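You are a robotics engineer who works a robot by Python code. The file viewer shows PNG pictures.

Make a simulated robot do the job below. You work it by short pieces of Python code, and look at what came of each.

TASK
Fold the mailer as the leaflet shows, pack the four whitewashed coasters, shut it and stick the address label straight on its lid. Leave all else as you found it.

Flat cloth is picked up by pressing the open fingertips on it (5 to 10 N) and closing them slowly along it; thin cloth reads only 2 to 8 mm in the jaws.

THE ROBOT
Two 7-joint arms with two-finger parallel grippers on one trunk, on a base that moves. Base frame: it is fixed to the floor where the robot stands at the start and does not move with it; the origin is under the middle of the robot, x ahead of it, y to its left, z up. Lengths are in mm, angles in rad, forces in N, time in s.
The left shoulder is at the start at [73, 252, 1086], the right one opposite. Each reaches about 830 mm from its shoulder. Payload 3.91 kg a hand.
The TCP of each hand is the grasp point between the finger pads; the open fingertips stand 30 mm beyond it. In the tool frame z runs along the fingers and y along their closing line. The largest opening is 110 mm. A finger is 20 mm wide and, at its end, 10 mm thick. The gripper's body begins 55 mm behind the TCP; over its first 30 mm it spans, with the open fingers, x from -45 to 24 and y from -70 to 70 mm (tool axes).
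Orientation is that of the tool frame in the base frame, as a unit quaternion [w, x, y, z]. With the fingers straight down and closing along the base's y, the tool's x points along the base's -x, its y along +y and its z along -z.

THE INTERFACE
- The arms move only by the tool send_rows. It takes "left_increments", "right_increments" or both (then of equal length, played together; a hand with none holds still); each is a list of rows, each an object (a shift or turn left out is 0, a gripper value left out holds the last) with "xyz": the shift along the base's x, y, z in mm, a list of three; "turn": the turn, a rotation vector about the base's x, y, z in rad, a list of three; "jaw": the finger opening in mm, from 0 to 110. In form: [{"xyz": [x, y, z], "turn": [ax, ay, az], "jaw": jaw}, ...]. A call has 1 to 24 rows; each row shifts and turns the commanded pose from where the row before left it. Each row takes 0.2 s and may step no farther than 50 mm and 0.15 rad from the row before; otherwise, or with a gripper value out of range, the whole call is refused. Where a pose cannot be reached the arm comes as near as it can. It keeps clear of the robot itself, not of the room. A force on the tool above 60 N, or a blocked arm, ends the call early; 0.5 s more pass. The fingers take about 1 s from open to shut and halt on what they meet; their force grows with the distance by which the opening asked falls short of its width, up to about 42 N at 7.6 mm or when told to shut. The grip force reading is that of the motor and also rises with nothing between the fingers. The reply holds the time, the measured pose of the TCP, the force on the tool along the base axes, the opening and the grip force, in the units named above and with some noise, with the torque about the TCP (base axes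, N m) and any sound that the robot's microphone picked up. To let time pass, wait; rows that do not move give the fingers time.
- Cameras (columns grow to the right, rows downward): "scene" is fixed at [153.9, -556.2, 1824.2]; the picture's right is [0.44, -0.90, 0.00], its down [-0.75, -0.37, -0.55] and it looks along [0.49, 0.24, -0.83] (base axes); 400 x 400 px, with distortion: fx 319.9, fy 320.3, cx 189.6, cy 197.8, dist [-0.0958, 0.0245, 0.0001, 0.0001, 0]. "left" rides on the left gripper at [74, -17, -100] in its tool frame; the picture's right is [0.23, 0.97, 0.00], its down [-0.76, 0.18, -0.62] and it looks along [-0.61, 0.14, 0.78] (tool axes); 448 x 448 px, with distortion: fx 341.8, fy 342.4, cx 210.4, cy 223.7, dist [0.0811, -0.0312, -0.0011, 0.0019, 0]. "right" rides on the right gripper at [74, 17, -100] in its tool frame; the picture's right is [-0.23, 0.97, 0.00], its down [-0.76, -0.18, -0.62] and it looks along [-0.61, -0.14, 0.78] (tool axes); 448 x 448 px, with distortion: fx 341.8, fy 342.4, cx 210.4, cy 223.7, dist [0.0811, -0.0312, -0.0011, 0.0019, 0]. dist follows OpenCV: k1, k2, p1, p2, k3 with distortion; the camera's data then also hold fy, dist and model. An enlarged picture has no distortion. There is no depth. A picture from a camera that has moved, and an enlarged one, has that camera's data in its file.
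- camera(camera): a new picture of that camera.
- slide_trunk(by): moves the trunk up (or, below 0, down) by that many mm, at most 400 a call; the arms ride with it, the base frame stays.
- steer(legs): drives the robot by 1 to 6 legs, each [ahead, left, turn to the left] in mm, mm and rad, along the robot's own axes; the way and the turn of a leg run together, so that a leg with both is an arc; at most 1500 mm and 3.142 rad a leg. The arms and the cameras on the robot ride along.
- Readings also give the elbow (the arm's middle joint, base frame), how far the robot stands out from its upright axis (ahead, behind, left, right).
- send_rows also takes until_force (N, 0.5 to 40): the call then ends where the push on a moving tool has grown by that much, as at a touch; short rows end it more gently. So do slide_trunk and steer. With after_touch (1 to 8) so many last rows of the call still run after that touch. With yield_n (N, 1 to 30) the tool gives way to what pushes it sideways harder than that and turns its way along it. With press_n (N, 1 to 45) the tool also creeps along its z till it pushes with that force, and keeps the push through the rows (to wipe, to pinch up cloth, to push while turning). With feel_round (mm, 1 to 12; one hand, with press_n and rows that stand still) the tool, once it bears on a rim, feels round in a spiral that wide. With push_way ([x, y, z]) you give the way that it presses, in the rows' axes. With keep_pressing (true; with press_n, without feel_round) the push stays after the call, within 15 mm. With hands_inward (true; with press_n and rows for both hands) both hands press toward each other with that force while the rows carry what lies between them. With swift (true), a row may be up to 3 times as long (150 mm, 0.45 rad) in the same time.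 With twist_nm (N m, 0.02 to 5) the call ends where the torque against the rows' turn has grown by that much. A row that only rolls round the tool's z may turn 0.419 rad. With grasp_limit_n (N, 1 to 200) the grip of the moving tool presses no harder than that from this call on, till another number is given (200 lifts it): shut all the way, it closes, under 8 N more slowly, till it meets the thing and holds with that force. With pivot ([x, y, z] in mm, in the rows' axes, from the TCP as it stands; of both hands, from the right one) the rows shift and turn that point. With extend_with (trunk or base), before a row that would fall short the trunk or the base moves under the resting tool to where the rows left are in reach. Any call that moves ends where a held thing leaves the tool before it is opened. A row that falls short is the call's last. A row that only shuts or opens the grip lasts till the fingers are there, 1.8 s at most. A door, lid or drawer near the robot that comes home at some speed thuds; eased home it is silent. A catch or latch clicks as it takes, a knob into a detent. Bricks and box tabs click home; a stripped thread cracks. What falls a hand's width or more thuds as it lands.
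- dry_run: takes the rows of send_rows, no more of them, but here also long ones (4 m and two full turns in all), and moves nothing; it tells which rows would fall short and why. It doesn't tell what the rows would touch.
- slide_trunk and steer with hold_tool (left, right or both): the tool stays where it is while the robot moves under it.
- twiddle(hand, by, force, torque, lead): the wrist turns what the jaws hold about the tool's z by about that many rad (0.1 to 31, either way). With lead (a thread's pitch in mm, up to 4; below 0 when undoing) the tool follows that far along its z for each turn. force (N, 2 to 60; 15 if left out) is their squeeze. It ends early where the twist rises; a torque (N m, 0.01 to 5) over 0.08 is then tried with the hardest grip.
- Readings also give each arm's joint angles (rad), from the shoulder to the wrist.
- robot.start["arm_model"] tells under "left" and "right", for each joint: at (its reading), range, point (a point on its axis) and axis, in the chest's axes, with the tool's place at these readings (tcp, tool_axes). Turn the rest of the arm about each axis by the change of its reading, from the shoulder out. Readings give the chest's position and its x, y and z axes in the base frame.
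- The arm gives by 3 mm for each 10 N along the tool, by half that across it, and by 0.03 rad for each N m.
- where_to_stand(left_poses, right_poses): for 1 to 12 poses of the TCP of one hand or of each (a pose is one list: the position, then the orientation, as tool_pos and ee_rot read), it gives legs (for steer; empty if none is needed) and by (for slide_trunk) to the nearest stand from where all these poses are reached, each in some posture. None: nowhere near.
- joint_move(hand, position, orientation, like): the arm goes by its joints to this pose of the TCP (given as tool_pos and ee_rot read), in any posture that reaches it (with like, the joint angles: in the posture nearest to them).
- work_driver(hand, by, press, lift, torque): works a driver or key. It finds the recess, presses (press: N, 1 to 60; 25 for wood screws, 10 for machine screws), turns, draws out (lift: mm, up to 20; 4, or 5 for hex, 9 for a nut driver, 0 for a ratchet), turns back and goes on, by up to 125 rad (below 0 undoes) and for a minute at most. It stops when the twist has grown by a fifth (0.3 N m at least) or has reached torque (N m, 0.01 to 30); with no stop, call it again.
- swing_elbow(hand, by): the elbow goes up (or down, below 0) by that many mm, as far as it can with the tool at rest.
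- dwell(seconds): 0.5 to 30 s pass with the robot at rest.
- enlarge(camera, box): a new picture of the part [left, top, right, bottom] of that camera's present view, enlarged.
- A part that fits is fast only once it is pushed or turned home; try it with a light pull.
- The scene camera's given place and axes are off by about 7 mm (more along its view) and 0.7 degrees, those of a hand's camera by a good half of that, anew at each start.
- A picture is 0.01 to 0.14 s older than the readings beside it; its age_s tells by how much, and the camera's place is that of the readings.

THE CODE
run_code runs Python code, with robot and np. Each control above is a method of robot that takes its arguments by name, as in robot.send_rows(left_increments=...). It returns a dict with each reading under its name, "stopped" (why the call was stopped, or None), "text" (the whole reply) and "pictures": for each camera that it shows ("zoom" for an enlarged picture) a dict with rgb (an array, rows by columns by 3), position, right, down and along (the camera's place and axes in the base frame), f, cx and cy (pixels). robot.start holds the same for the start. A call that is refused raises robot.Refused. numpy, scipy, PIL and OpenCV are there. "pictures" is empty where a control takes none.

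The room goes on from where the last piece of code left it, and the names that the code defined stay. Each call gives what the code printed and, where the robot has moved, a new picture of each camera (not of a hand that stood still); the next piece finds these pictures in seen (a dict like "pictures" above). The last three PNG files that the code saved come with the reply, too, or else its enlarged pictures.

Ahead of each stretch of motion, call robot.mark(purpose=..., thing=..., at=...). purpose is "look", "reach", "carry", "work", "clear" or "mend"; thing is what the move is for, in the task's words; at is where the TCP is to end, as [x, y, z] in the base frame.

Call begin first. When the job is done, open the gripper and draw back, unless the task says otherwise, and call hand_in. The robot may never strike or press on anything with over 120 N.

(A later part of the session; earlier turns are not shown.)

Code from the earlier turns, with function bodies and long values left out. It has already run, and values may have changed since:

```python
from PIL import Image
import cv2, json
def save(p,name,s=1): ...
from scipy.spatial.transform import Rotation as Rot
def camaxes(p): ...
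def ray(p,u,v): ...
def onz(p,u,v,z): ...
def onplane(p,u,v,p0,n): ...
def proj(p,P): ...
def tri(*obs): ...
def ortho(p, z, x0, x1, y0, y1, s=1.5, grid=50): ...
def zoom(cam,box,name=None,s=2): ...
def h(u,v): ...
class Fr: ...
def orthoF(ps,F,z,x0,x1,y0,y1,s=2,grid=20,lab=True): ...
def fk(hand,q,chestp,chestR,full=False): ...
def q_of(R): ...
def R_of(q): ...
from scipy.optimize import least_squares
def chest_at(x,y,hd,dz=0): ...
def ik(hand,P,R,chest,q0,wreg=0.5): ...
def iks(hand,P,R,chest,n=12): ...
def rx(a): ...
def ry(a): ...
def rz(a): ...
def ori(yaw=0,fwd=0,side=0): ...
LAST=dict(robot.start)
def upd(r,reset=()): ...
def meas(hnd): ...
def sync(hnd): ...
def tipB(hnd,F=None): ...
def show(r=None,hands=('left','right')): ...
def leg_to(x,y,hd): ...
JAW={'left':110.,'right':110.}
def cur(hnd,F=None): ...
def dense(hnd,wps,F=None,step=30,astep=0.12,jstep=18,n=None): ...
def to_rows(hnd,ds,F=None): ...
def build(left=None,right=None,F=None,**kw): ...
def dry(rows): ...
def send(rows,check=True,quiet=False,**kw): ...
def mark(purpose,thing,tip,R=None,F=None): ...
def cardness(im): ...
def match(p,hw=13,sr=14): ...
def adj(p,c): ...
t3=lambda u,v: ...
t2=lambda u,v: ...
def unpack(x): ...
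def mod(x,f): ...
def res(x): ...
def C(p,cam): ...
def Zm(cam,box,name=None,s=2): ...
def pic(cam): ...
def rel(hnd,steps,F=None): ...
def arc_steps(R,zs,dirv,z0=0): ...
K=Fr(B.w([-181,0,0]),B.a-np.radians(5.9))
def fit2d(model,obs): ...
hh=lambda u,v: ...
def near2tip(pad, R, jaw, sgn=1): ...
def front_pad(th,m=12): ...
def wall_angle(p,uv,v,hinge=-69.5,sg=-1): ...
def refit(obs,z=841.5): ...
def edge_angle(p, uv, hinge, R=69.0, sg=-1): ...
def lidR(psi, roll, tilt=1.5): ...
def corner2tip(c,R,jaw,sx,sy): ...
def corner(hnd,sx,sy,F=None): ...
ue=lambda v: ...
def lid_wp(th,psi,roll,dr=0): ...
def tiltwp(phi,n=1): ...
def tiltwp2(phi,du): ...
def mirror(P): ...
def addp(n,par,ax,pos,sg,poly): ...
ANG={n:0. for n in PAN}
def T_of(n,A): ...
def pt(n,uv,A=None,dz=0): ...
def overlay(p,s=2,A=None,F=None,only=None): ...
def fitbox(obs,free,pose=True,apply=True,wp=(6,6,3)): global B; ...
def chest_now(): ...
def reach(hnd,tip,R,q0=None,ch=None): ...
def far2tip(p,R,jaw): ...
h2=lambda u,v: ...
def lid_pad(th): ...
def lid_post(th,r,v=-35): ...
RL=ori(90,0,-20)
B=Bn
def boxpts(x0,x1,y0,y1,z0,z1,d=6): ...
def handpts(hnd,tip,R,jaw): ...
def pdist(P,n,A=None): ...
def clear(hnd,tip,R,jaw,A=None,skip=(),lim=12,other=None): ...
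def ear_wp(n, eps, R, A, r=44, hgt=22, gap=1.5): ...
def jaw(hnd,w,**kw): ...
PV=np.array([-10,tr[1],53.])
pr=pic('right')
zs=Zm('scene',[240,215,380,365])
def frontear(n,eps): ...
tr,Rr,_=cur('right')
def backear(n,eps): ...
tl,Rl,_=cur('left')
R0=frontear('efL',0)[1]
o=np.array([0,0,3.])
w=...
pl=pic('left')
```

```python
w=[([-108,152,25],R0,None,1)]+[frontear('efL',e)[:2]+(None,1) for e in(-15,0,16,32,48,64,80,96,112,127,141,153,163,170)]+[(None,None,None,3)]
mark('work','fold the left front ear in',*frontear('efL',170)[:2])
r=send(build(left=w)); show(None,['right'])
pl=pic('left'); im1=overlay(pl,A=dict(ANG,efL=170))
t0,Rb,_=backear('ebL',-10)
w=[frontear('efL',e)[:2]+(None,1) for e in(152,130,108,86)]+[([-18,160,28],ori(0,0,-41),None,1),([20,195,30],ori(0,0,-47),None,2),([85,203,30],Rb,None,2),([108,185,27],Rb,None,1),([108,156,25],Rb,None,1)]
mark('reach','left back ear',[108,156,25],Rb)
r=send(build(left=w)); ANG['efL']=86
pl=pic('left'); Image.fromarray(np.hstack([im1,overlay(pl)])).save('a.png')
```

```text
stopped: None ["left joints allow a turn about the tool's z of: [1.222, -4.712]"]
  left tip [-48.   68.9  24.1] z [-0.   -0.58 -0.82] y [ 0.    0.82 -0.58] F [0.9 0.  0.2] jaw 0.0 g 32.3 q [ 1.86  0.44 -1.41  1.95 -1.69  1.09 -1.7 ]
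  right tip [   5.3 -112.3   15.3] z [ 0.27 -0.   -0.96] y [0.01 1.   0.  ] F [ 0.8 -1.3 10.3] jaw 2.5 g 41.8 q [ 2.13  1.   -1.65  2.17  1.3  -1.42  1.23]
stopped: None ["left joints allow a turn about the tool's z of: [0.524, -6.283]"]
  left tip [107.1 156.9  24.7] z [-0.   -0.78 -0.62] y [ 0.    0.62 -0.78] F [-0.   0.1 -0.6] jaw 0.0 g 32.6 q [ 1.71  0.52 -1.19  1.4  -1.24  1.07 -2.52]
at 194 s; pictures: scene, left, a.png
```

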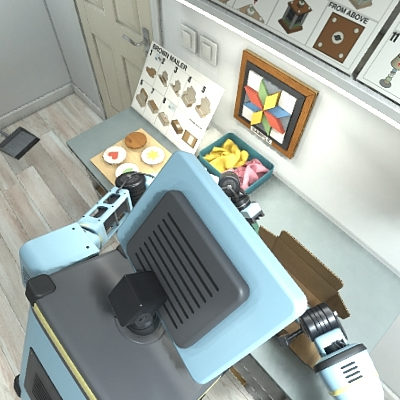

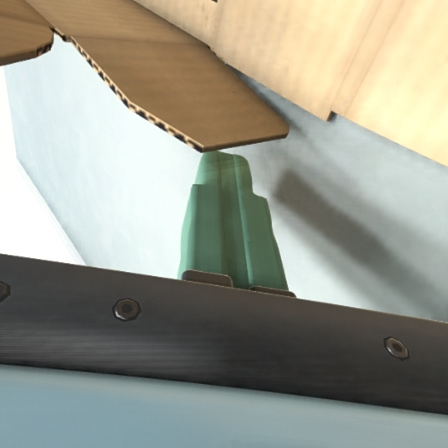

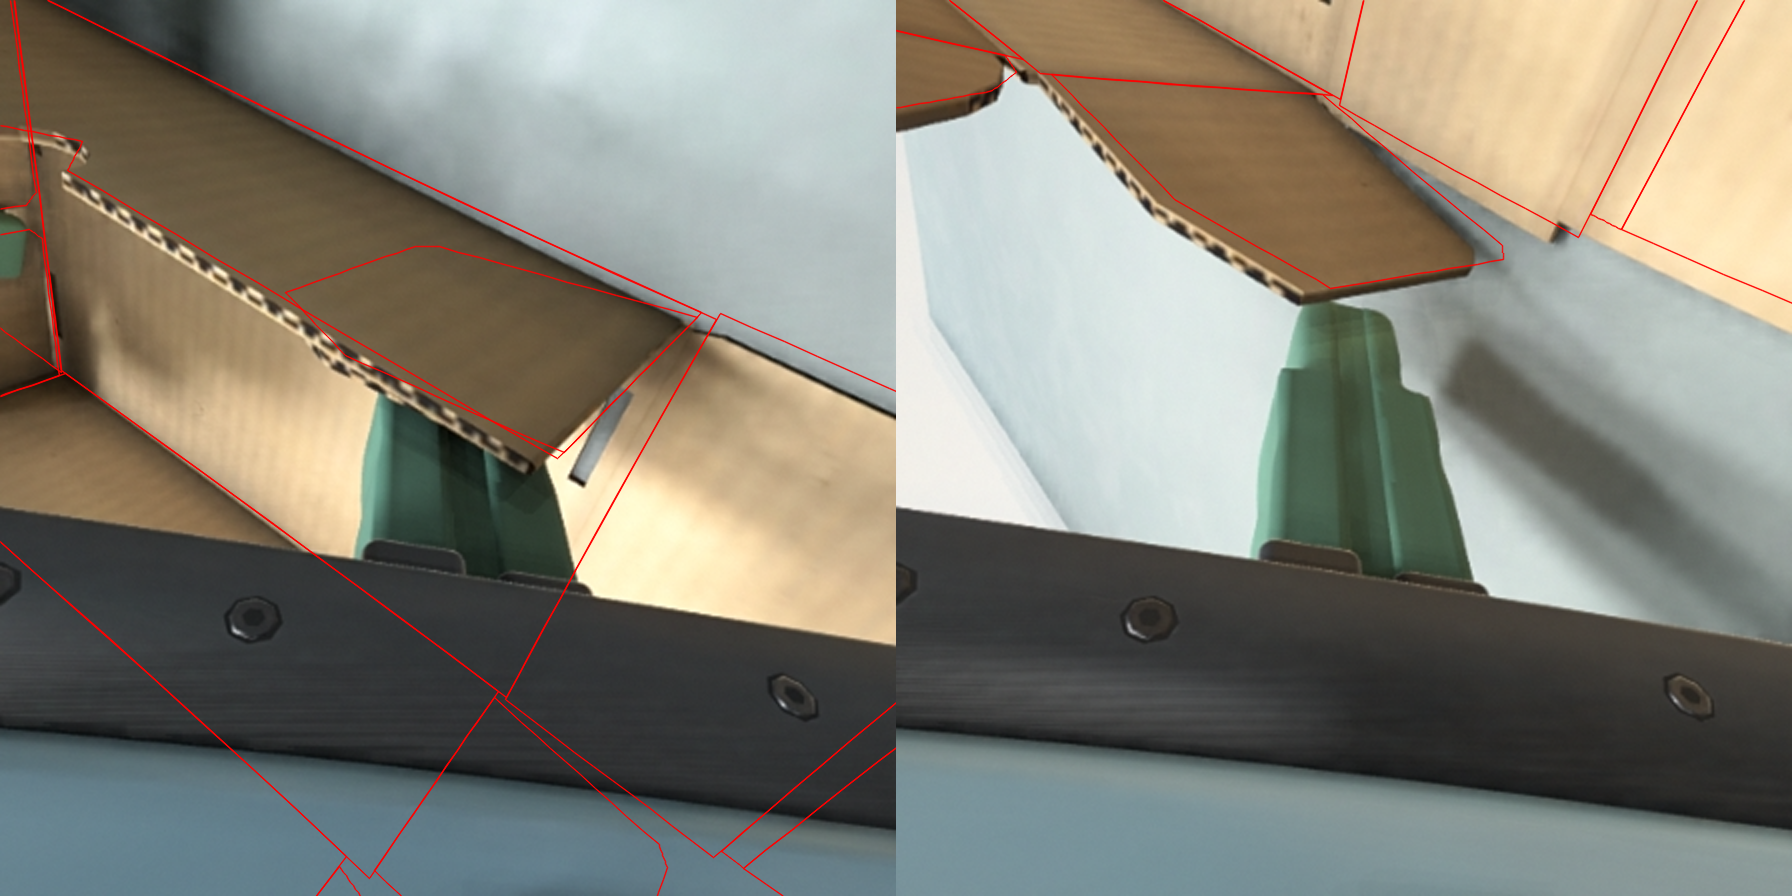

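```python
w=[backear('ebL',e)[:2]+(None,1) for e in(-10,4,18,33,48,63,78,93,108,123,137,150,160,168)]+[(None,None,None,3)]
mark('work','fold the left back ear in',*backear('ebL',168)[:2])
rows=build(left=w); r=send(rows); show(None,['right'])
pl=pic('left'); im1=overlay(pl,A=dict(ANG,ebL=168))
RPu=ori(0,33,-20)
w=[backear('ebL',e)[:2]+(None,1) for e in(152,132,110,90)]+[([22,138,60],ori(0,16,-42),None,1),([20,135,100],ori(0,22,-35),None,1),([32,85,168],RPu,None,3)]
mark('reach','mailer lid',[32,85,168],RPu)
r=send(build(left=w)); ANG['ebL']=86
pl=pic('left'); Image.fromarray(np.hstack([im1,overlay(pl)])).save('a.png')
```

```text
stopped: None ["left joints allow a turn about the tool's z of: [2.967, -4.363]"]
  left tip [50.1 69.1 26.8] z [ 0.45 -0.6  -0.66] y [-0.    0.74 -0.67] F [-0.5  0.6  1.6] jaw 0.0 g 33.0 q [ 1.78  0.45 -1.42  1.94 -2.31  0.95 -1.4 ]
  right tip [   4.7 -112.    15.1] z [ 0.26 -0.   -0.97] y [0. 1. 0.] F [ 0.  -0.1  9.4] jaw 2.5 g 42.2 q [ 2.13  1.   -1.65  2.17  1.3  -1.42  1.23]
Traceback (most recent call last):
  File "code97", line 9, in <module>
    r=send(build(left=w)); ANG['ebL']=86
  File "code17", line 42, in send
    r=upd(robot.send_rows(**a,**kw))
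          ~~~~~~~~~~~~~~~^^^^^^^^^^
Refused: row 6 steps farther than a row can; nothing moved
at 198 s; pictures: scene, left
```

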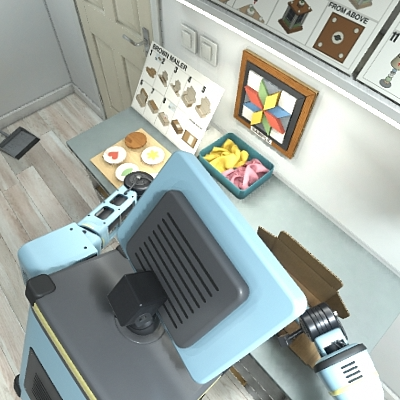

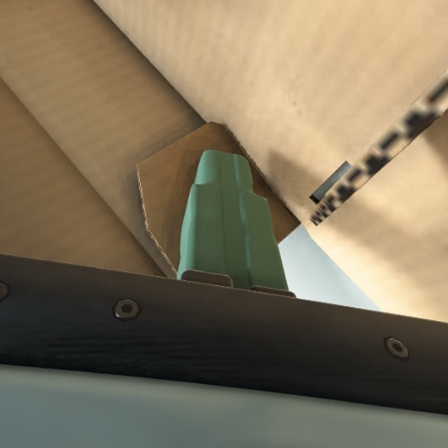

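```python
import inspect
print(ANG); print(JAW)
print(cur('left')); print(cur('right'))
print(B.o,B.ang if hasattr(B,'ang') else vars(B))
```

```text
{'floor': 0.0, 'front': 90, 'back': 90, 'lid': 7, 'tuck': np.float64(3.749391237640603), 'efL': 86, 'ebL': np.float64(-7.856045706831109), 'dustL': 0.0, 'outL': 0.0, 'ridL': 0.0, 'innL': 0.0, 'efR': 90, 'ebR': 90, 'dustR': 13, 'outR': 0.0, 'ridR': 0.0, 'innR': 0.0}
{'left': 0.0, 'right': 0}
(array([50.15, 69.06, 26.78]), array([[-0.89, -0.  ,  0.45],
       [-0.31,  0.74, -0.6 ],
       [-0.33, -0.67, -0.66]]), 0.0)
(array([   4.71, -112.04,   15.12]), array([[-0.97,  0.  ,  0.26],
       [ 0.  ,  1.  , -0.  ],
       [-0.26,  0.  , -0.97]]), 0)
[ 514.94 -660.4   840.  ] {'o': array([ 514.94, -660.4 ,  840.  ]), 'a': np.float64(-0.4019617208427166), 'R': array([[ 0.92,  0.39,  0.  ],
       [-0.39,  0.92, -0.  ],
       [-0.  ,  0.  ,  1.  ]])}
at 198 s; pictures: none, as the robot has not moved
```

```python
def touch(panel,uv,R,A,face=1,gap=1.5):
    # tip centre of shut fingers bearing on the panel's face (+1 inner/top, -1 outer)
    c=pt(panel,uv,A); n=face*T_of(panel,A)[0][:,2]
    return c+n*(10*abs(n@R[:,0])+10*abs(n@R[:,1])+gap)
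ANG['ebL']=86
RPu=ori(0,33,-20)
oth=('right',)+cur('right')
for R_ in (RPu,ori(0,42,-20)):
  for a in (7,0,-10,-24):
    A=dict(ANG,lid=a); t=touch('lid',(243,70),R_,A)
    print(a,t.round(1),clear('left',t,R_,0,A,other=oth),reach('left',t,R_)[1:])
W=[(backear('ebL',e)[0],backear('ebL',e)[1],0,n) for e,n in((152,1),(132,1),(110,1),(90,1))]
W+=[([22,138,60],ori(0,16,-42),0,2),([20,135,100],ori(0,24,-35),0,2),([28,85,168],ori(0,40,-20),0,3)]
rows=build(left=W)
for r_ in rows['left']: print(np.linalg.norm(r_['xyz']).round(1),np.linalg.norm(r_['turn']).round(3))
for w in W: print(np.round(w[0]),clear('left',w[0],w[1],0,other=oth))
```

```text
7 [ 45.9  70.  172.9] ['fing-lid:1', 'fing-tuck:11'] (np.float64(0.0), np.float64(0.64))
0 [ 59.6  70.  175. ] ['fing-lid:1'] (np.float64(0.0), np.float64(0.65))
-10 [ 78.4  70.  175. ] ['fing-lid:2'] (np.float64(0.0), np.float64(0.65))
-24 [104.5  70.  169.4] ['fing-lid:1'] (np.float64(0.0), np.float64(0.63))
7 [ 46.7  70.  173. ] ['fing-lid:2'] (np.float64(0.0), np.float64(0.56))
0 [ 60.6  70.  175. ] ['fing-lid:1'] (np.float64(0.0), np.float64(0.61))
-10 [ 79.5  70.  174.8] ['fing-lid:2'] (np.float64(0.0), np.float64(0.64))
-24 [105.7  70.  168.8] ['fing-lid:2'] (np.float64(0.0), np.float64(0.63))
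13.3 0.063
15.0 0.083
15.9 0.082
16.8 0.091
19.6 0.063
19.5 0.063
21.1 0.093
20.9 0.093
29.8 0.127
29.6 0.127
29.3 0.127
[38. 77. 26.] ['fing-efL:12', 'fing-ebL:0']
[29. 90. 26.] ['fing-efL:10', 'fing-ebL:0']
[ 25. 105.  26.] ['fing-ebL:0']
[ 26. 120.  26.] ['fing-ebL:0']
[ 22 138  60] []
[ 20 135 100] []
[ 28  85 168] []
at 198 s; pictures: none, as the robot has not moved
```

```python
RPu=ori(0,40,-20)
mark('clear','mailer left back ear',[28,85,168],RPu)
r=send(build(left=W))
mark('work','mailer lid',touch('lid',(243,70),RPu,dict(ANG,lid=-24)),RPu)
W2=[(touch('lid',(243,70),RPu,dict(ANG,lid=a)),RPu,0,1) for a in (7,0,-8,-16,-22,-26)]
r=send(build(left=W2))
```

```text
stopped: None ["left joints allow a turn about the tool's z of: [1.92, -4.712]"]
  left tip [ 27.8  85.8 166.7] z [ 0.65 -0.26 -0.72] y [ 0.    0.94 -0.34] F [ 0.1 -0.2  0.2] jaw 0.0 g 32.3 q [ 2.26  0.29 -1.46  2.04 -2.12  1.48 -1.27]
stopped: None ["left joints allow a turn about the tool's z of: [1.745, -5.061]"]
  left tip [106.6  68.1 168. ] z [ 0.64 -0.26 -0.73] y [ 0.    0.94 -0.34] F [-1.9 -2.8  1. ] jaw 0.0 g 32.9 q [ 2.24  0.22 -1.47  1.72 -2.11  1.34 -1.48]
at 202 s; pictures: scene, left
```

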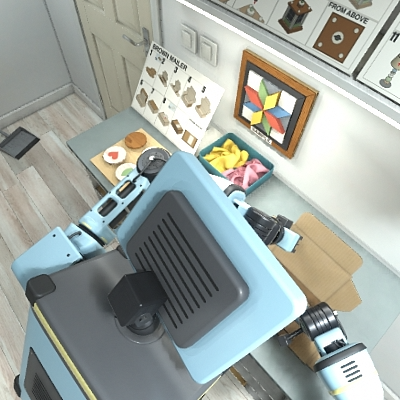

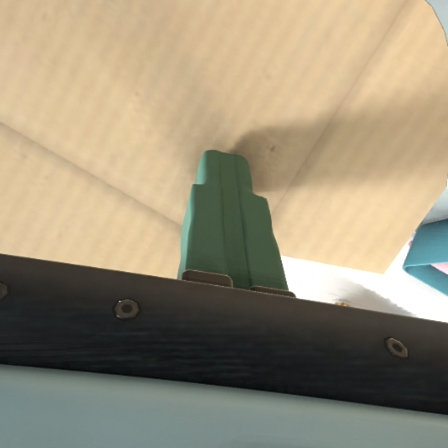

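```python
ANG['lid']=-14
RS=ori(0,0,-32)
W=[([75,85,172],ori(0,36,-21),0,2),([35,150,160],ori(0,22,-25),0,3),([5,235,110],ori(0,7,-30),0,3),([0,280,55],RS,0,3)]
for w in W: print(np.round(w[0]),clear('left',w[0],w[1],0,other=oth),reach('left',w[0],w[1]))
print(reach('left',[0,255,8],RS))
rows=build(left=W)
print([ (np.linalg.norm(r_['xyz']).round(),np.linalg.norm(r_['turn']).round(2)) for r_ in rows['left']]); print(dry(rows))
mark('reach','mailer left side panel',W[-1][0],RS)
r=send(rows); show(None,('right',))
pL=pic('left'); pR=pic('right')
save(overlay(pL),'a.png'); save(overlay(pR),'b.png')
```

```text
[ 75  85 172] ['fing-lid:12'] (array([ 2.3 ,  0.3 , -1.49,  1.84, -2.  ,  1.32, -1.43]), np.float64(0.0), np.float64(0.67))
[ 35 150 160] [] (array([ 2.21,  0.54, -1.37,  1.97, -1.73,  1.3 , -1.61]), np.float64(0.0), np.float64(0.54))
[  5 235 110] [] (array([ 2.02,  0.82, -1.29,  2.  , -1.44,  1.26, -1.96]), np.float64(0.0), np.float64(0.51))
[  0 280  55] [] (array([ 1.86,  0.92, -1.27,  1.93, -1.35,  1.26, -2.21]), np.float64(0.0), np.float64(0.58))
(array([ 1.79,  0.86, -1.32,  1.92, -1.45,  1.18, -2.19]), np.float64(0.0), np.float64(0.59))
[(np.float64(18.0), np.float64(0.03)), (np.float64(18.0), np.float64(0.03)), (np.float64(26.0), np.float64(0.08)), (np.float64(25.0), np.float64(0.08)), (np.float64(25.0), np.float64(0.08)), (np.float64(34.0), np.float64(0.09)), (np.float64(35.0), np.float64(0.09)), (np.float64(35.0), np.float64(0.09)), (np.float64(24.0), np.float64(0.04)), (np.float64(24.0), np.float64(0.04)), (np.float64(24.0), np.float64(0.04))]
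(11, 'every row is in reach')
stopped: None ["left joints allow a turn about the tool's z of: [0.698, -5.236]"]
  left tip [  1.5 280.5  55.6] z [ 0.01 -0.53 -0.85] y [-0.    0.85 -0.53] F [ 0.4  0.8 -0.4] jaw 0.0 g 32.4 q [ 1.86  0.92 -1.27  1.93 -1.35  1.25 -2.21]
  right tip [   6.4 -112.3   15.5] z [ 0.26 -0.   -0.97] y [ 0.01  1.   -0.  ] F [ 0.8  1.2 10.2] jaw 2.5 g 41.5 q [ 2.13  0.99 -1.66  2.17  1.3  -1.42  1.23]
Traceback (most recent call last):
  File "code102", line 11, in <module>
    save(overlay(pL),'a.png'); save(overlay(pR),'b.png')
    ~~~~^^^^^^^^^^^^^^^^^^^^^
  File "code1", line 5, in save
    im=Image.fromarray(np.asarray(p['rgb']).astype(np.uint8))
                                  ~^^^^^^^
IndexError: only integers, slices (`:`), ellipsis (`...`), numpy.newaxis (`None`) and integer or boolean arrays are valid indices
at 205 s; pictures: scene, left
```

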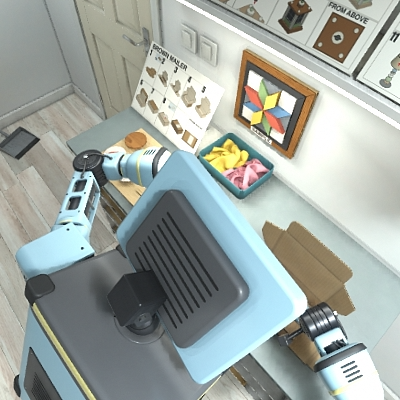

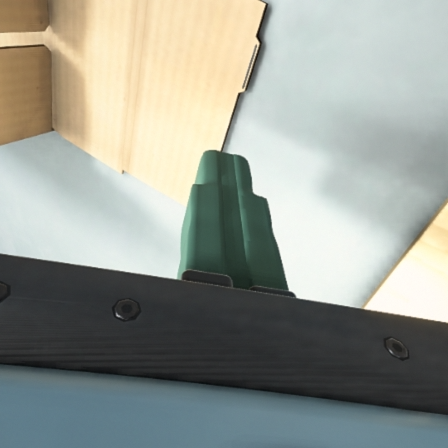

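```python
def sv(im,name): Image.fromarray(im).save(name)
pS=Zm('scene',[250,200,390,370])
sv(overlay(pL),'a.png'); sv(overlay(pR),'b.png'); sv(overlay(pS),'c.png')
```

```text
at 205 s; pictures: a.png, b.png, c.png
```

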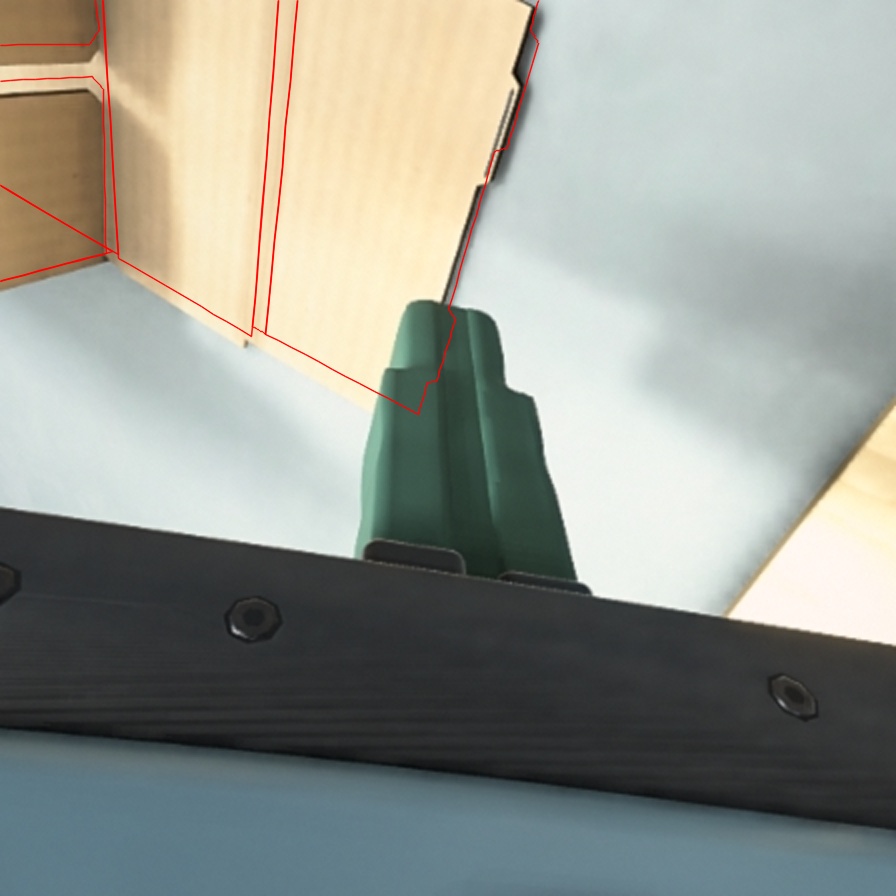

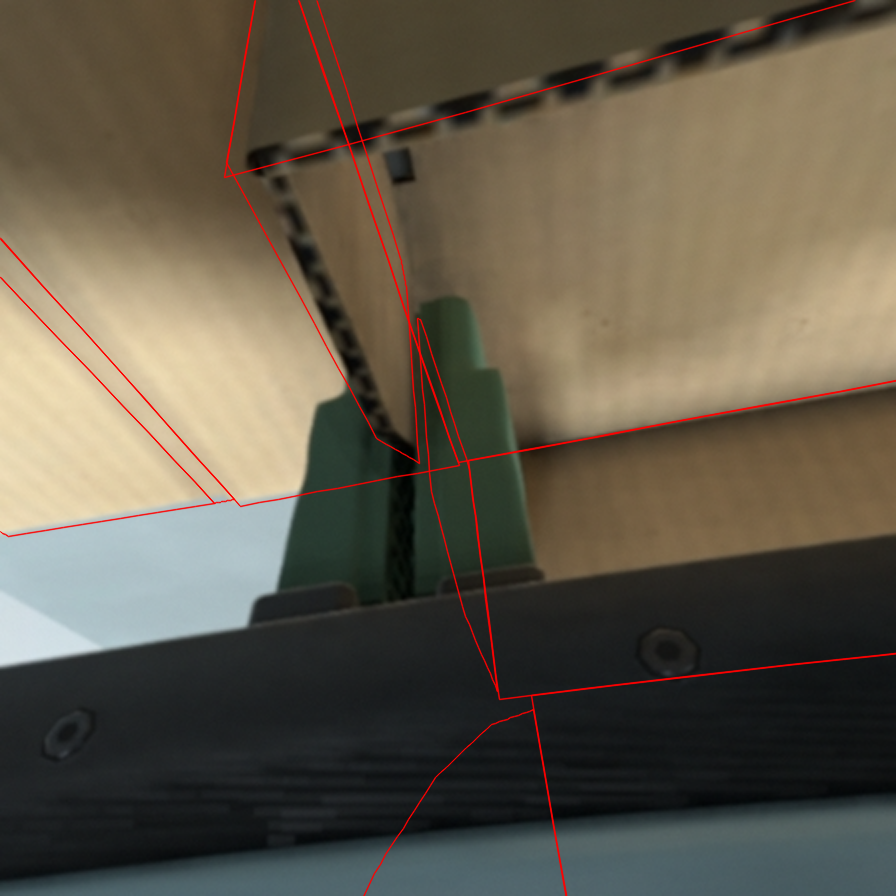

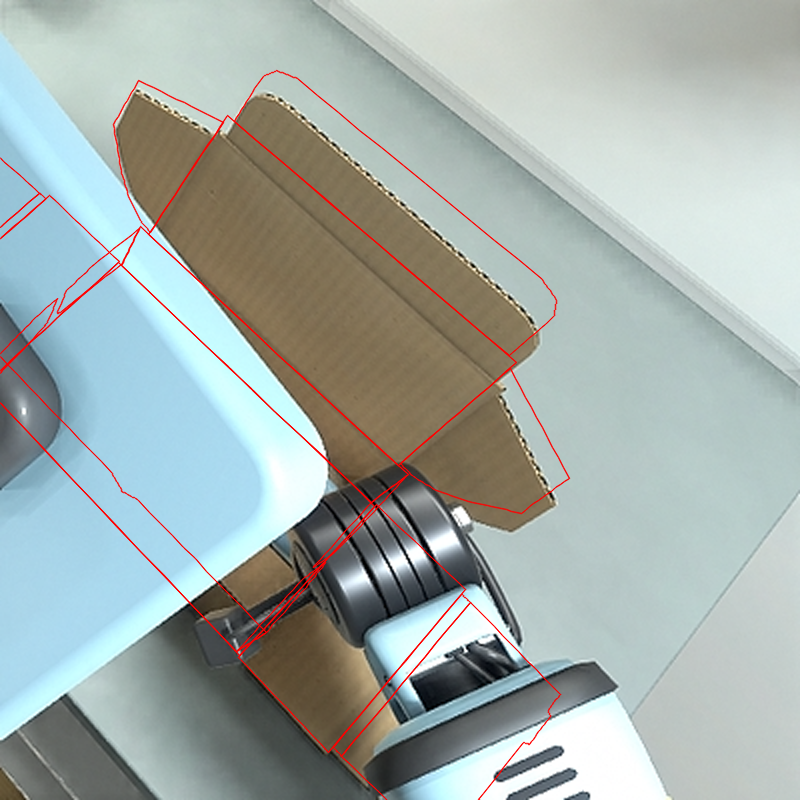

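```python
obs=[('outL',(70.8,183.3),pL,hh(245,346)),('outL',(70.8,113.6),pL,hh(108,258)),('innL',(-23,257.3),pL,hh(480,186)),('innL',(-50,257.3),pL,hh(513,74)),('innL',(-63.5,257.3),pL,hh(533,8)),
('front',(-138.8,-110.5),pR,hh(255,157)),
('lid',(273.4,-103),pS,hh(502,386)),('lid',(273.4,103),pS,hh(220,133)),('dustL',(245.5,162.5),pS,hh(135,92)),('dustR',(245.5,-162.5),pS,hh(555,502)),('outR',(-70.8,-183.3),pS,hh(328,753))]
fitbox(obs,['lid','dustR','outL','dustL'],apply=False)
```

```text
shift [ 2.3 -1.4 -1.4] {'lid': np.float64(-5.8), 'dustR': np.float64(13.7), 'outL': np.float64(0.6), 'dustL': np.float64(0.7)} res [[-1.0, 0.9], [2.4, 3.8], [-0.2, -0.3], [0.4, -0.7], [0.6, -1.0], [-2.4, 1.1], [1.5, 1.2], [-1.0, -1.6], [-0.8, -1.1], [0.7, 1.3], [-1.6, 1.1]]
at 205 s; pictures: none, as the robot has not moved
```

```python
fitbox(obs,['lid','dustR'],apply=True); ANG['lid']=float(ANG['lid'])
p_,R_=meas('left')
def totool(p,px,x=10):
    P=onplane(p,px,p_+R_[:,0]*x,R_[:,0]) if len(inspect.signature(onplane).parameters)==4 else None
    return (R_.T@(np.ravel(P)-p_)).round(1)
z=Zm('left',[160,130,310,280],'a.png')
for px in [(410,301),(490,312),(391,368),(507,388),(385,369),(535,398),(362,470),(550,470),(577,578)]:
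    try: print(px,totool(pL,hh(*px)))
    except Exception as e: print(e)
print(cur('right')[0],cur('left')[0])
```

```text
shift [ 2.4 -1.6 -1.4] {'lid': np.float64(-5.6), 'dustR': np.float64(13.6)} res [[-0.6, 0.8], [2.3, 3.9], [0.3, -0.4], [0.9, -0.6], [1.1, -0.8], [-2.5, 1.4], [1.6, 1.5], [-1.0, -1.4], [-0.3, -1.3], [0.9, 1.5], [-1.2, 1.1]]
unsupported operand type(s) for -: 'NoneType' and 'float'
unsupported operand type(s) for -: 'NoneType' and 'float'
unsupported operand type(s) for -: 'NoneType' and 'float'
unsupported operand type(s) for -: 'NoneType' and 'float'
unsupported operand type(s) for -: 'NoneType' and 'float'
unsupported operand type(s) for -: 'NoneType' and 'float'
unsupported operand type(s) for -: 'NoneType' and 'float'
unsupported operand type(s) for -: 'NoneType' and 'float'
unsupported operand type(s) for -: 'NoneType' and 'float'
[   6.72 -110.52   15.53] [ -7.99 282.03  55.6 ]
at 205 s; pictures: a.png
```

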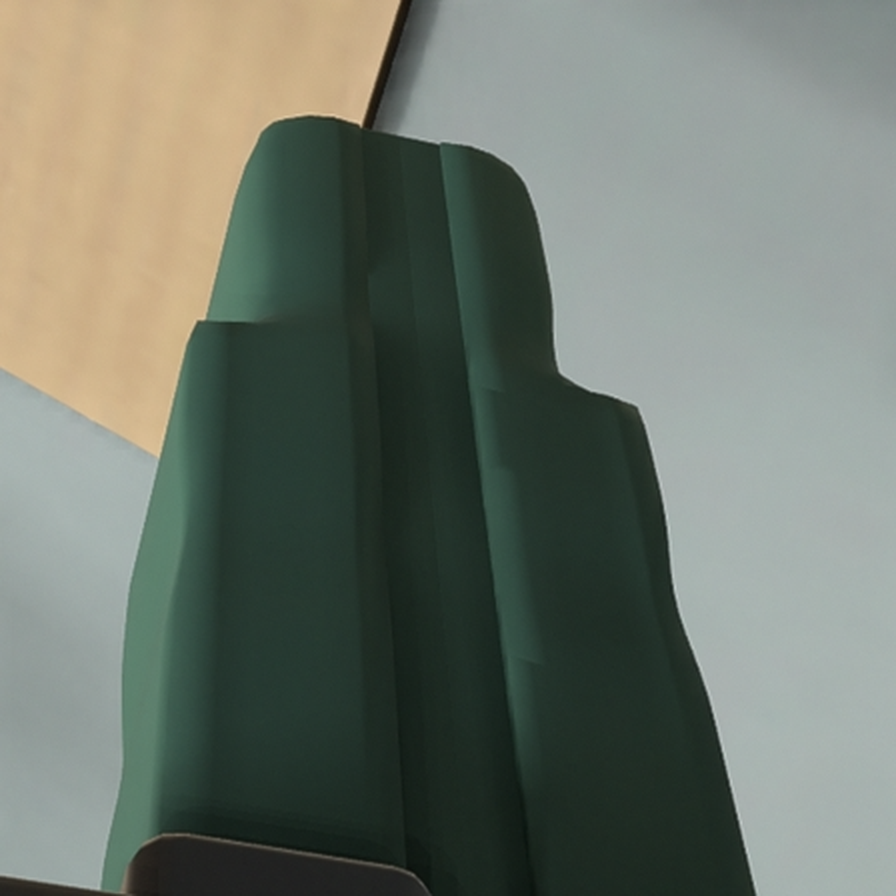

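```python
def totool(p,px,x=10):
    P=onplane(p,px[0],px[1],p_+R_[:,0]*x,R_[:,0]); return (R_.T@(np.ravel(P)-p_)).round(1)
for px in [(290,117),(445,143),(525,185),(556,372),(638,407),(222,322),(672,590),(712,715),(755,893)]:
    print(px,totool(z,hh(*px)))
```

```text
(290, 117) [10.  -8.  26.8]
(445, 143) [10.   2.9 27.8]
(525, 185) [10.   8.3 24.1]
(556, 372) [10.   8.1  1.3]
(638, 407) [10.  12.9 -0.8]
(222, 322) [ 10.  -11.9  -0.4]
(672, 590) [ 10.   12.4 -17.7]
(712, 715) [ 10.  13. -27.]
(755, 893) [ 10.   13.1 -38.5]
at 205 s; pictures: none, as the robot has not moved
```

```python
def side_wp(s,th,f,L,jw=None,gap=4,ov=15,rho=142.8,u=0):
    """s=+1 left,-1 right. returns tip,R,jaw,A. th outer wall angle (chord), f ridge fold"""
    S='L' if s>0 else 'R'; R=ori(0,0,-s*L); l=np.radians(L)
    yh=np.array([np.cos(l),-np.sin(l)]); zh=np.array([-np.sin(l),-np.cos(l)])   # in (outward,z)
    A=dict(ANG); A['out'+S]=th; A['rid'+S]=f/2; A['inn'+S]=f/2
    if f==0:
        t=np.radians(th); d=np.array([np.cos(t),np.sin(t)]); n=np.array([np.sin(t),-np.cos(t)]); H=np.array([113.6,1.5])
        if th<90-L: back=H+rho*d+1.0*n+ov*zh
        else: back=H+(rho-ov)*d+1.0*n
        pad=back+10*yh
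    else:
        P=lambda r:(lambda q:np.array([s*q[1],q[2]]))(pt('inn'+S,(0,s*(189.7+r)),A,dz=-1.0))
        rb=67.6-ov
        if 90+f<180-L: pad=P(rb)+10*yh
        else: pad=P(rb-10)
    if jw is None: jw=(115.1+gap-pad[0])/yh[0]
    c=pad+jw/2*yh
    return np.array([u,s*c[0],c[1]]),R,round(float(jw),1),A
def tiltrows(hnd,s,deg,n):
    # tip the box about the floor edge on side s (raising the other side)
    p,R=meas(hnd); P0=B.w([0,s*113.6,0]); ax=B.d([1,0,0])*(-s); out=[]; Q=Rot.from_rotvec(ax*np.radians(deg/n)).as_matrix()
    for i in range(n):
        p1=P0+Q@(p-P0); out.append({'xyz':[round(float(x),3) for x in p1-p],'turn':[round(float(x),5) for x in ax*np.radians(deg/n)]}); p=p1
    return out
for a in [(10,0,32,0),(30,0,32,0),(58,0,32,0),(90,0,32,0),(90,20,32,15),(90,45,32,38),(90,70,30,None),(90,90,25,None),(90,120,14,None),(90,150,4,None),(90,165,0,None),(90,180,0,None)]:
    t,R,j,A=side_wp(1,*a); print(a,t.round(1),j,clear('left',t,R,j,A,other=('right',)+cur('right'),lim=8),reach('left',t,R)[1:])
t0=side_wp(1,10,0,32,0)[0]; t0[2]=9.5; print(t0)
rows=build(left=[([0,277,30],RS,0,2),([0,268,12],RS,0,2),(t0,RS,0,2)])
rows['right']=tiltrows('right',-1,6,3)+[{'xyz':[0,0,0]}]*3
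print(rows['right'][:3],dry(rows))
```

```text
(10, 0, 32, 0) [  0.  254.9   7.3] 0.0 ['fing-innL:1', 'fing-table:2'] (np.float64(0.0), np.float64(0.64))
(30, 0, 32, 0) [  0.  238.3  54. ] 0.0 ['fing-innL:1'] (np.float64(0.0), np.float64(0.63))
(58, 0, 32, 0) [  0.  190.7 104.1] 0.0 ['fing-innL:1'] (np.float64(0.0), np.float64(0.66))
(90, 0, 32, 0) [  0.  123.1 124. ] 0.0 ['fing-innL:1'] (np.float64(0.0), np.float64(0.73))
(90, 20, 32, 15) [  0.  110.3 118. ] 15.0 ['fing-innL:1'] (np.float64(0.0), np.float64(0.74))
(90, 45, 32, 38) [ 0.  99.3 99.6] 38.0 ['fing-innL:1'] (np.float64(0.0), np.float64(0.75))
(90, 70, 30, None) [ 0.  94.7 77.8] 56.4 ['fing-outL:5', 'fing-innL:1'] (np.float64(0.0), np.float64(0.76))
(90, 90, 25, None) [ 0.  92.8 64.5] 58.1 ['fing-efL:4', 'fing-ebL:4', 'fing-outL:6', 'fing-innL:1'] (np.float64(0.0), np.float64(0.76))
(90, 120, 14, None) [ 0.  94.9 47.9] 49.9 ['fing-efL:4', 'fing-ebL:4', 'fing-outL:5', 'fing-innL:1'] (np.float64(0.0), np.float64(0.67))
(90, 150, 4, None) [  0.  102.2  35.3] 33.9 ['fing-efL:4', 'fing-ebL:4', 'fing-outL:5', 'fing-innL:1'] (np.float64(0.0), np.float64(0.58))
(90, 165, 0, None) [  0.  107.2  31.1] 23.8 ['fing-efL:4', 'fing-ebL:4', 'fing-outL:5', 'fing-ridL:6', 'fing-innL:1'] (np.float64(0.0), np.float64(0.54))
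(90, 180, 0, None) [  0.  112.6  28.6] 12.9 ['fing-efL:4', 'fing-ebL:4', 'fing-outL:5', 'fing-ridL:1', 'fing-innL:1'] (np.float64(0.0), np.float64(0.55))
[  0.   254.94   9.5 ]
[{'xyz': [-0.644, -1.415, 0.077], 'turn': [0.03178, -0.01445, 0.0]}, {'xyz': [-0.644, -1.417, 0.022], 'turn': [0.03178, -0.01445, 0.0]}, {'xyz': [-0.644, -1.417, -0.032], 'turn': [0.03178, -0.01445, 0.0]}] (6, 'every row is in reach')
at 205 s; pictures: scene
```

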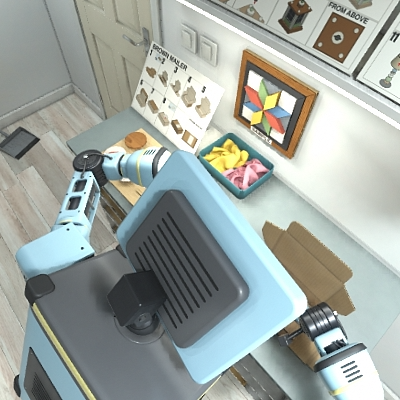

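```python
def room(hnd,tip,R,jw=0):
    P=K.l(B.w(np.vstack(list(handpts(hnd,np.array(tip,float),R,jw).values()))))
    def bd(lo,hi): return np.linalg.norm(np.maximum(0,np.maximum(np.array(lo)-P,P-np.array(hi))),axis=1).min().round(0)
    return dict(printer=bd([35,344,0],[180,460,74]),board=bd([0,321,0],[300,800,22]))
for t in ([0,277,30],[0,268,12],t0): print(room('left',t,RS))
assert min(min(room('left',t,RS).values()) for t in ([0,277,30],[0,268,12],t0))>10
mark('reach','mailer left side panel',t0,RS)
r=send(rows)
pL=pic('left'); sv(overlay(pL),'a.png')
```

```text
{'printer': np.float64(10.0), 'board': np.float64(47.0)}
{'printer': np.float64(8.0), 'board': np.float64(29.0)}
{'printer': np.float64(18.0), 'board': np.float64(30.0)}
Traceback (most recent call last):
  File "code108", line 6, in <module>
    assert min(min(room('left',t,RS).values()) for t in ([0,277,30],[0,268,12],t0))>10
           ^^^^^^^^^^^^^^^^^^^^^^^^^^^^^^^^^^^^^^^^^^^^^^^^^^^^^^^^^^^^^^^^^^^^^^^^^^^
AssertionError
at 205 s; pictures: none, as the robot has not moved
```

```python
W=[([-2,272,34],RS,0,2),([0,263,15],RS,0,2),(t0,RS,0,2)]
for w in W: print(room('left',w[0],RS))
rows=build(left=W); rows['right']=tiltrows('right',-1,6,3)+[{'xyz':[0,0,0]}]*3
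assert min(min(room('left',w[0],RS).values()) for w in W)>10
mark('reach','mailer left side panel',t0,RS)
r=send(rows)
pL=pic('left'); sv(overlay(pL),'a.png')
```

```text
{'printer': np.float64(16.0), 'board': np.float64(51.0)}
{'printer': np.float64(14.0), 'board': np.float64(33.0)}
{'printer': np.float64(18.0), 'board': np.float64(30.0)}
stopped: None ["left joints allow a turn about the tool's z of: [0.698, -5.236]", "right joints allow a turn about the tool's z of: [1.745, -4.189]"]
  left tip [  1.3 256.   11. ] z [-0.   -0.53 -0.85] y [ 0.    0.85 -0.53] F [-0.  -1.1  0.6] jaw 0.0 g 32.2 q [ 1.83  0.84 -1.34  1.87 -1.41  1.19 -2.24]
  right tip [   6.1 -112.1   16.2] z [ 0.26  0.1  -0.96] y [-0.02  0.99  0.1 ] F [2.2 1.2 8.9] jaw 2.5 g 42.2 q [ 2.11  1.06 -1.62  2.18  1.34 -1.33  1.19]
at 206 s; pictures: scene, right, left, a.png
```

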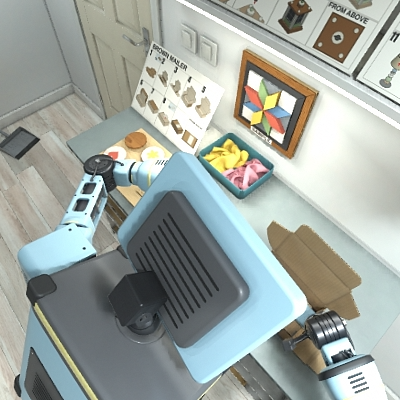

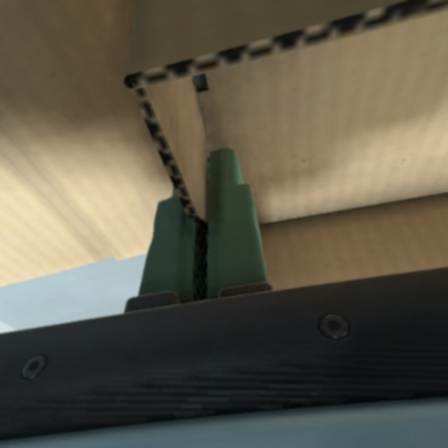

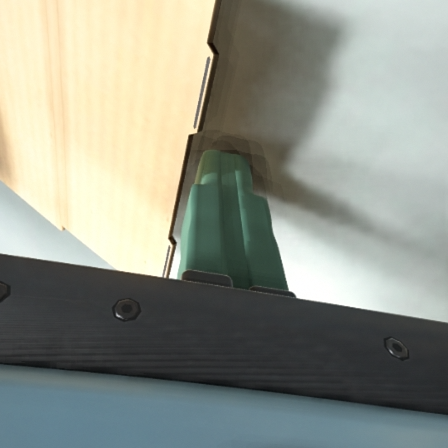

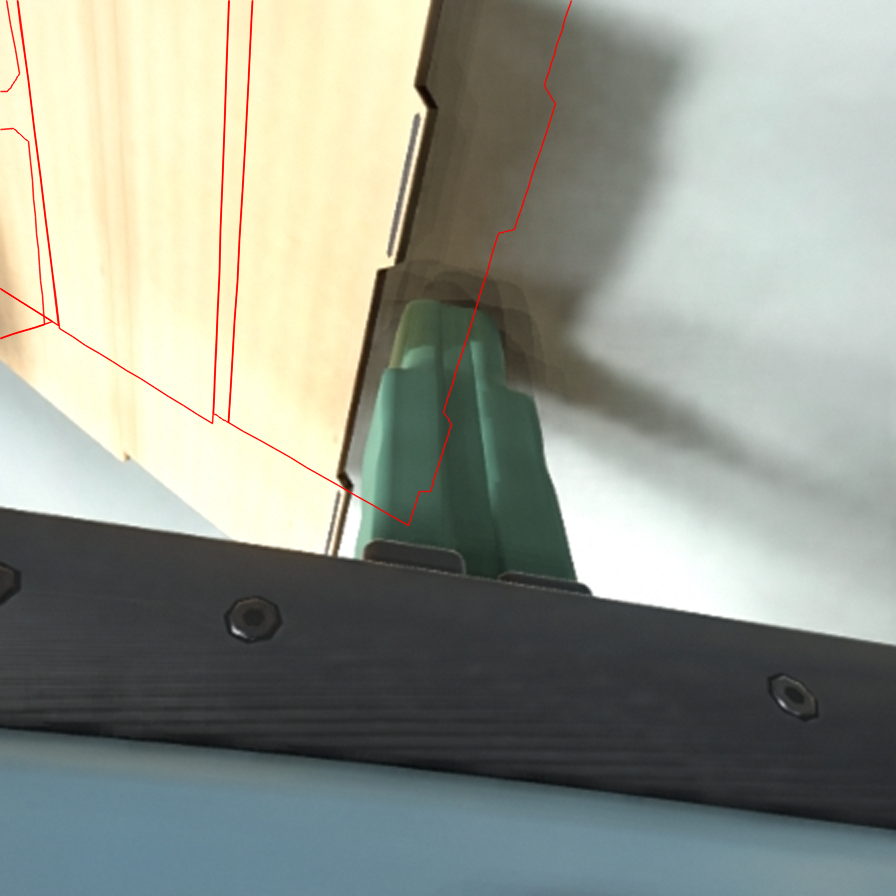

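```python
def tiltfit(p,obs,s):
    def W(x,n,uv):
        P=pt(n,uv); P0=np.array([0,s*113.6,0]); return P0+rx(-s*x[0])@(P-P0)+[x[1],x[2],0]
    f=lambda x:np.concatenate([proj(p,B.w(W(x,n,uv)))[0]-px for n,uv,px in obs])
    so=least_squares(f,[5,0,0]); print('tilt,du,dv',so.x.round(1),f(so.x).round(1)); return lambda n,uv:W(so.x,n,uv)
Wf=tiltfit(pL,[('innL',(-23,257.3),hh(382,268)),('innL',(-50,257.3),hh(419,86)),('innL',(23,257.3),hh(342,474)),('outL',(70.8,183.3),hh(126,459))],-1)
print('edge',Wf('innL',(0,257.3)).round(1),'tip',cur('left')[0].round(1))
```

```text
tilt,du,dv [ 5.8 -1.  -1.7] [ 0.5 -0.1  0.2  0.2 -0.6 -0.3 -0.5  0.2]
edge [ -1.  253.5  39.2] tip [  1.3 256.   11. ]
at 206 s; pictures: none, as the robot has not moved
```

```python
dv=np.array([0,-1.7,0])
W=[([0,253.3,10.5],RS,0,1),([0,253.3,10.5],RS,0,1),([0,253.0,11.5],RS,0,1)]
for th in (15,21,28,36,44,52,60,68,76,83,89):
    t,R,j,A=side_wp(1,th,0,32,0); W.append((t+dv,R,0,1))
rows=build(left=W); rr=tiltrows('right',-1,-6,3); rows['right']=rr+[{'xyz':[0,0,0]}]*(len(rows['left'])-3)
mark('work','mailer left side wall',W[-1][0],RS)
r=send(rows)
A=dict(ANG,outL=89); pL=pic('left'); pR=pic('right'); sv(overlay(pL,A=A),'a.png')
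```

```text
stopped: None ["left joints allow a turn about the tool's z of: [1.047, -5.76]", "right joints allow a turn about the tool's z of: [1.745, -4.189]"]
  left tip [ -1.4 124.4 125.3] z [-0.   -0.53 -0.85] y [ 0.    0.85 -0.53] F [ 0.9  0.4 -0.5] jaw 0.0 g 32.3 q [ 2.06  0.49 -1.3   1.79 -1.39  1.3  -1.9 ]
  right tip [   5.5 -110.4   16.2] z [ 0.26  0.01 -0.97] y [-0.02  1.    0.  ] F [-0.1 -0.9 11.7] jaw 2.5 g 41.7 q [ 2.12  1.   -1.64  2.17  1.3  -1.43  1.23]
at 210 s; pictures: scene, right, left, a.png
```

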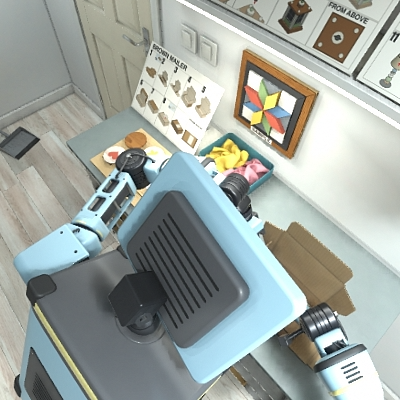

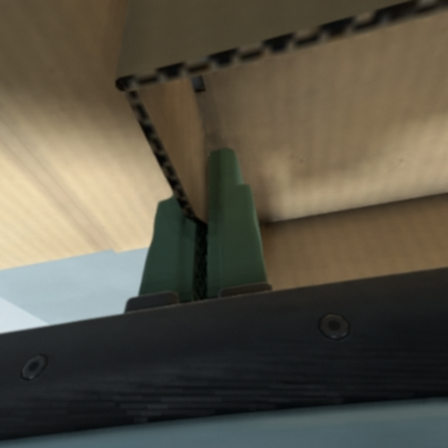

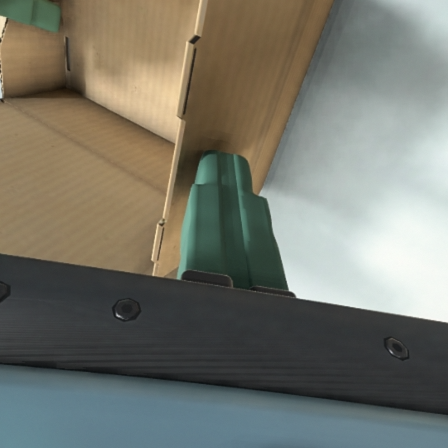

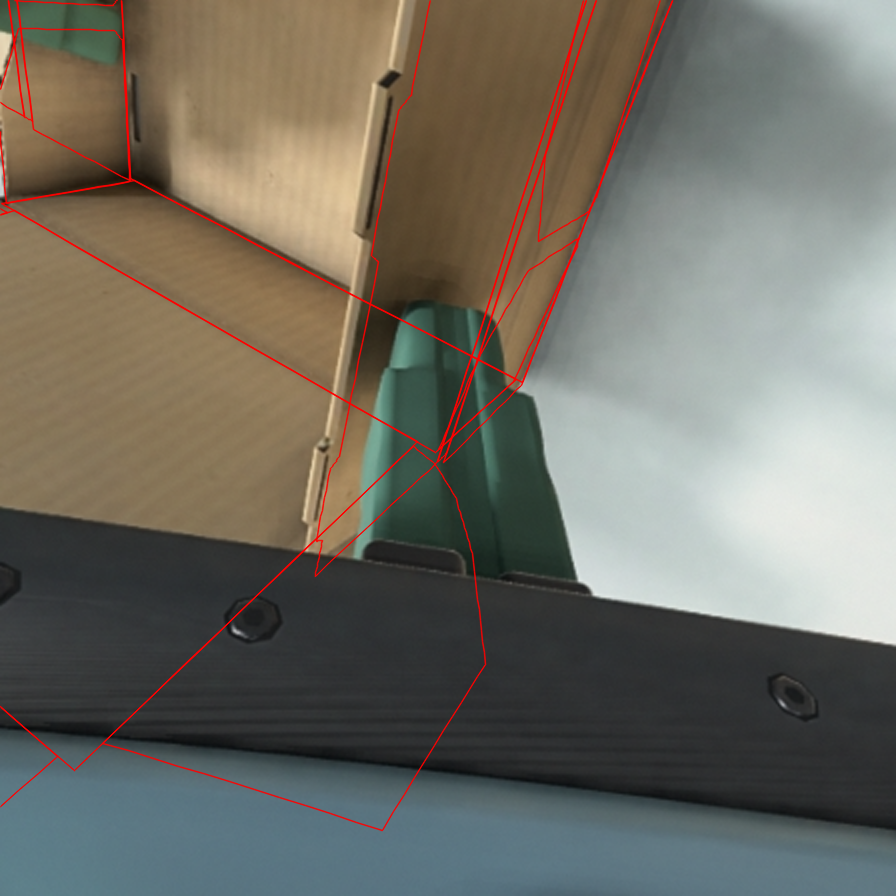

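```python
sv(overlay(pR,A=A),'b.png')
for px in [(250,167),(500,98),(880,5)]:
    print(B.l(onz(pR,*hh(*px),840+70.8)).round(1))
zz=Zm('left',[0,0,120,120],'a.png')
zs=Zm('scene',[270,280,340,370],'c.png'); sv(overlay(zs,A=A),'c.png')
```

```text
[ -69.1 -109.4   70.8]
[-69.7 -91.   70.8]
[-69.1 -67.2  70.8]
at 210 s; pictures: b.png, a.png, c.png
```

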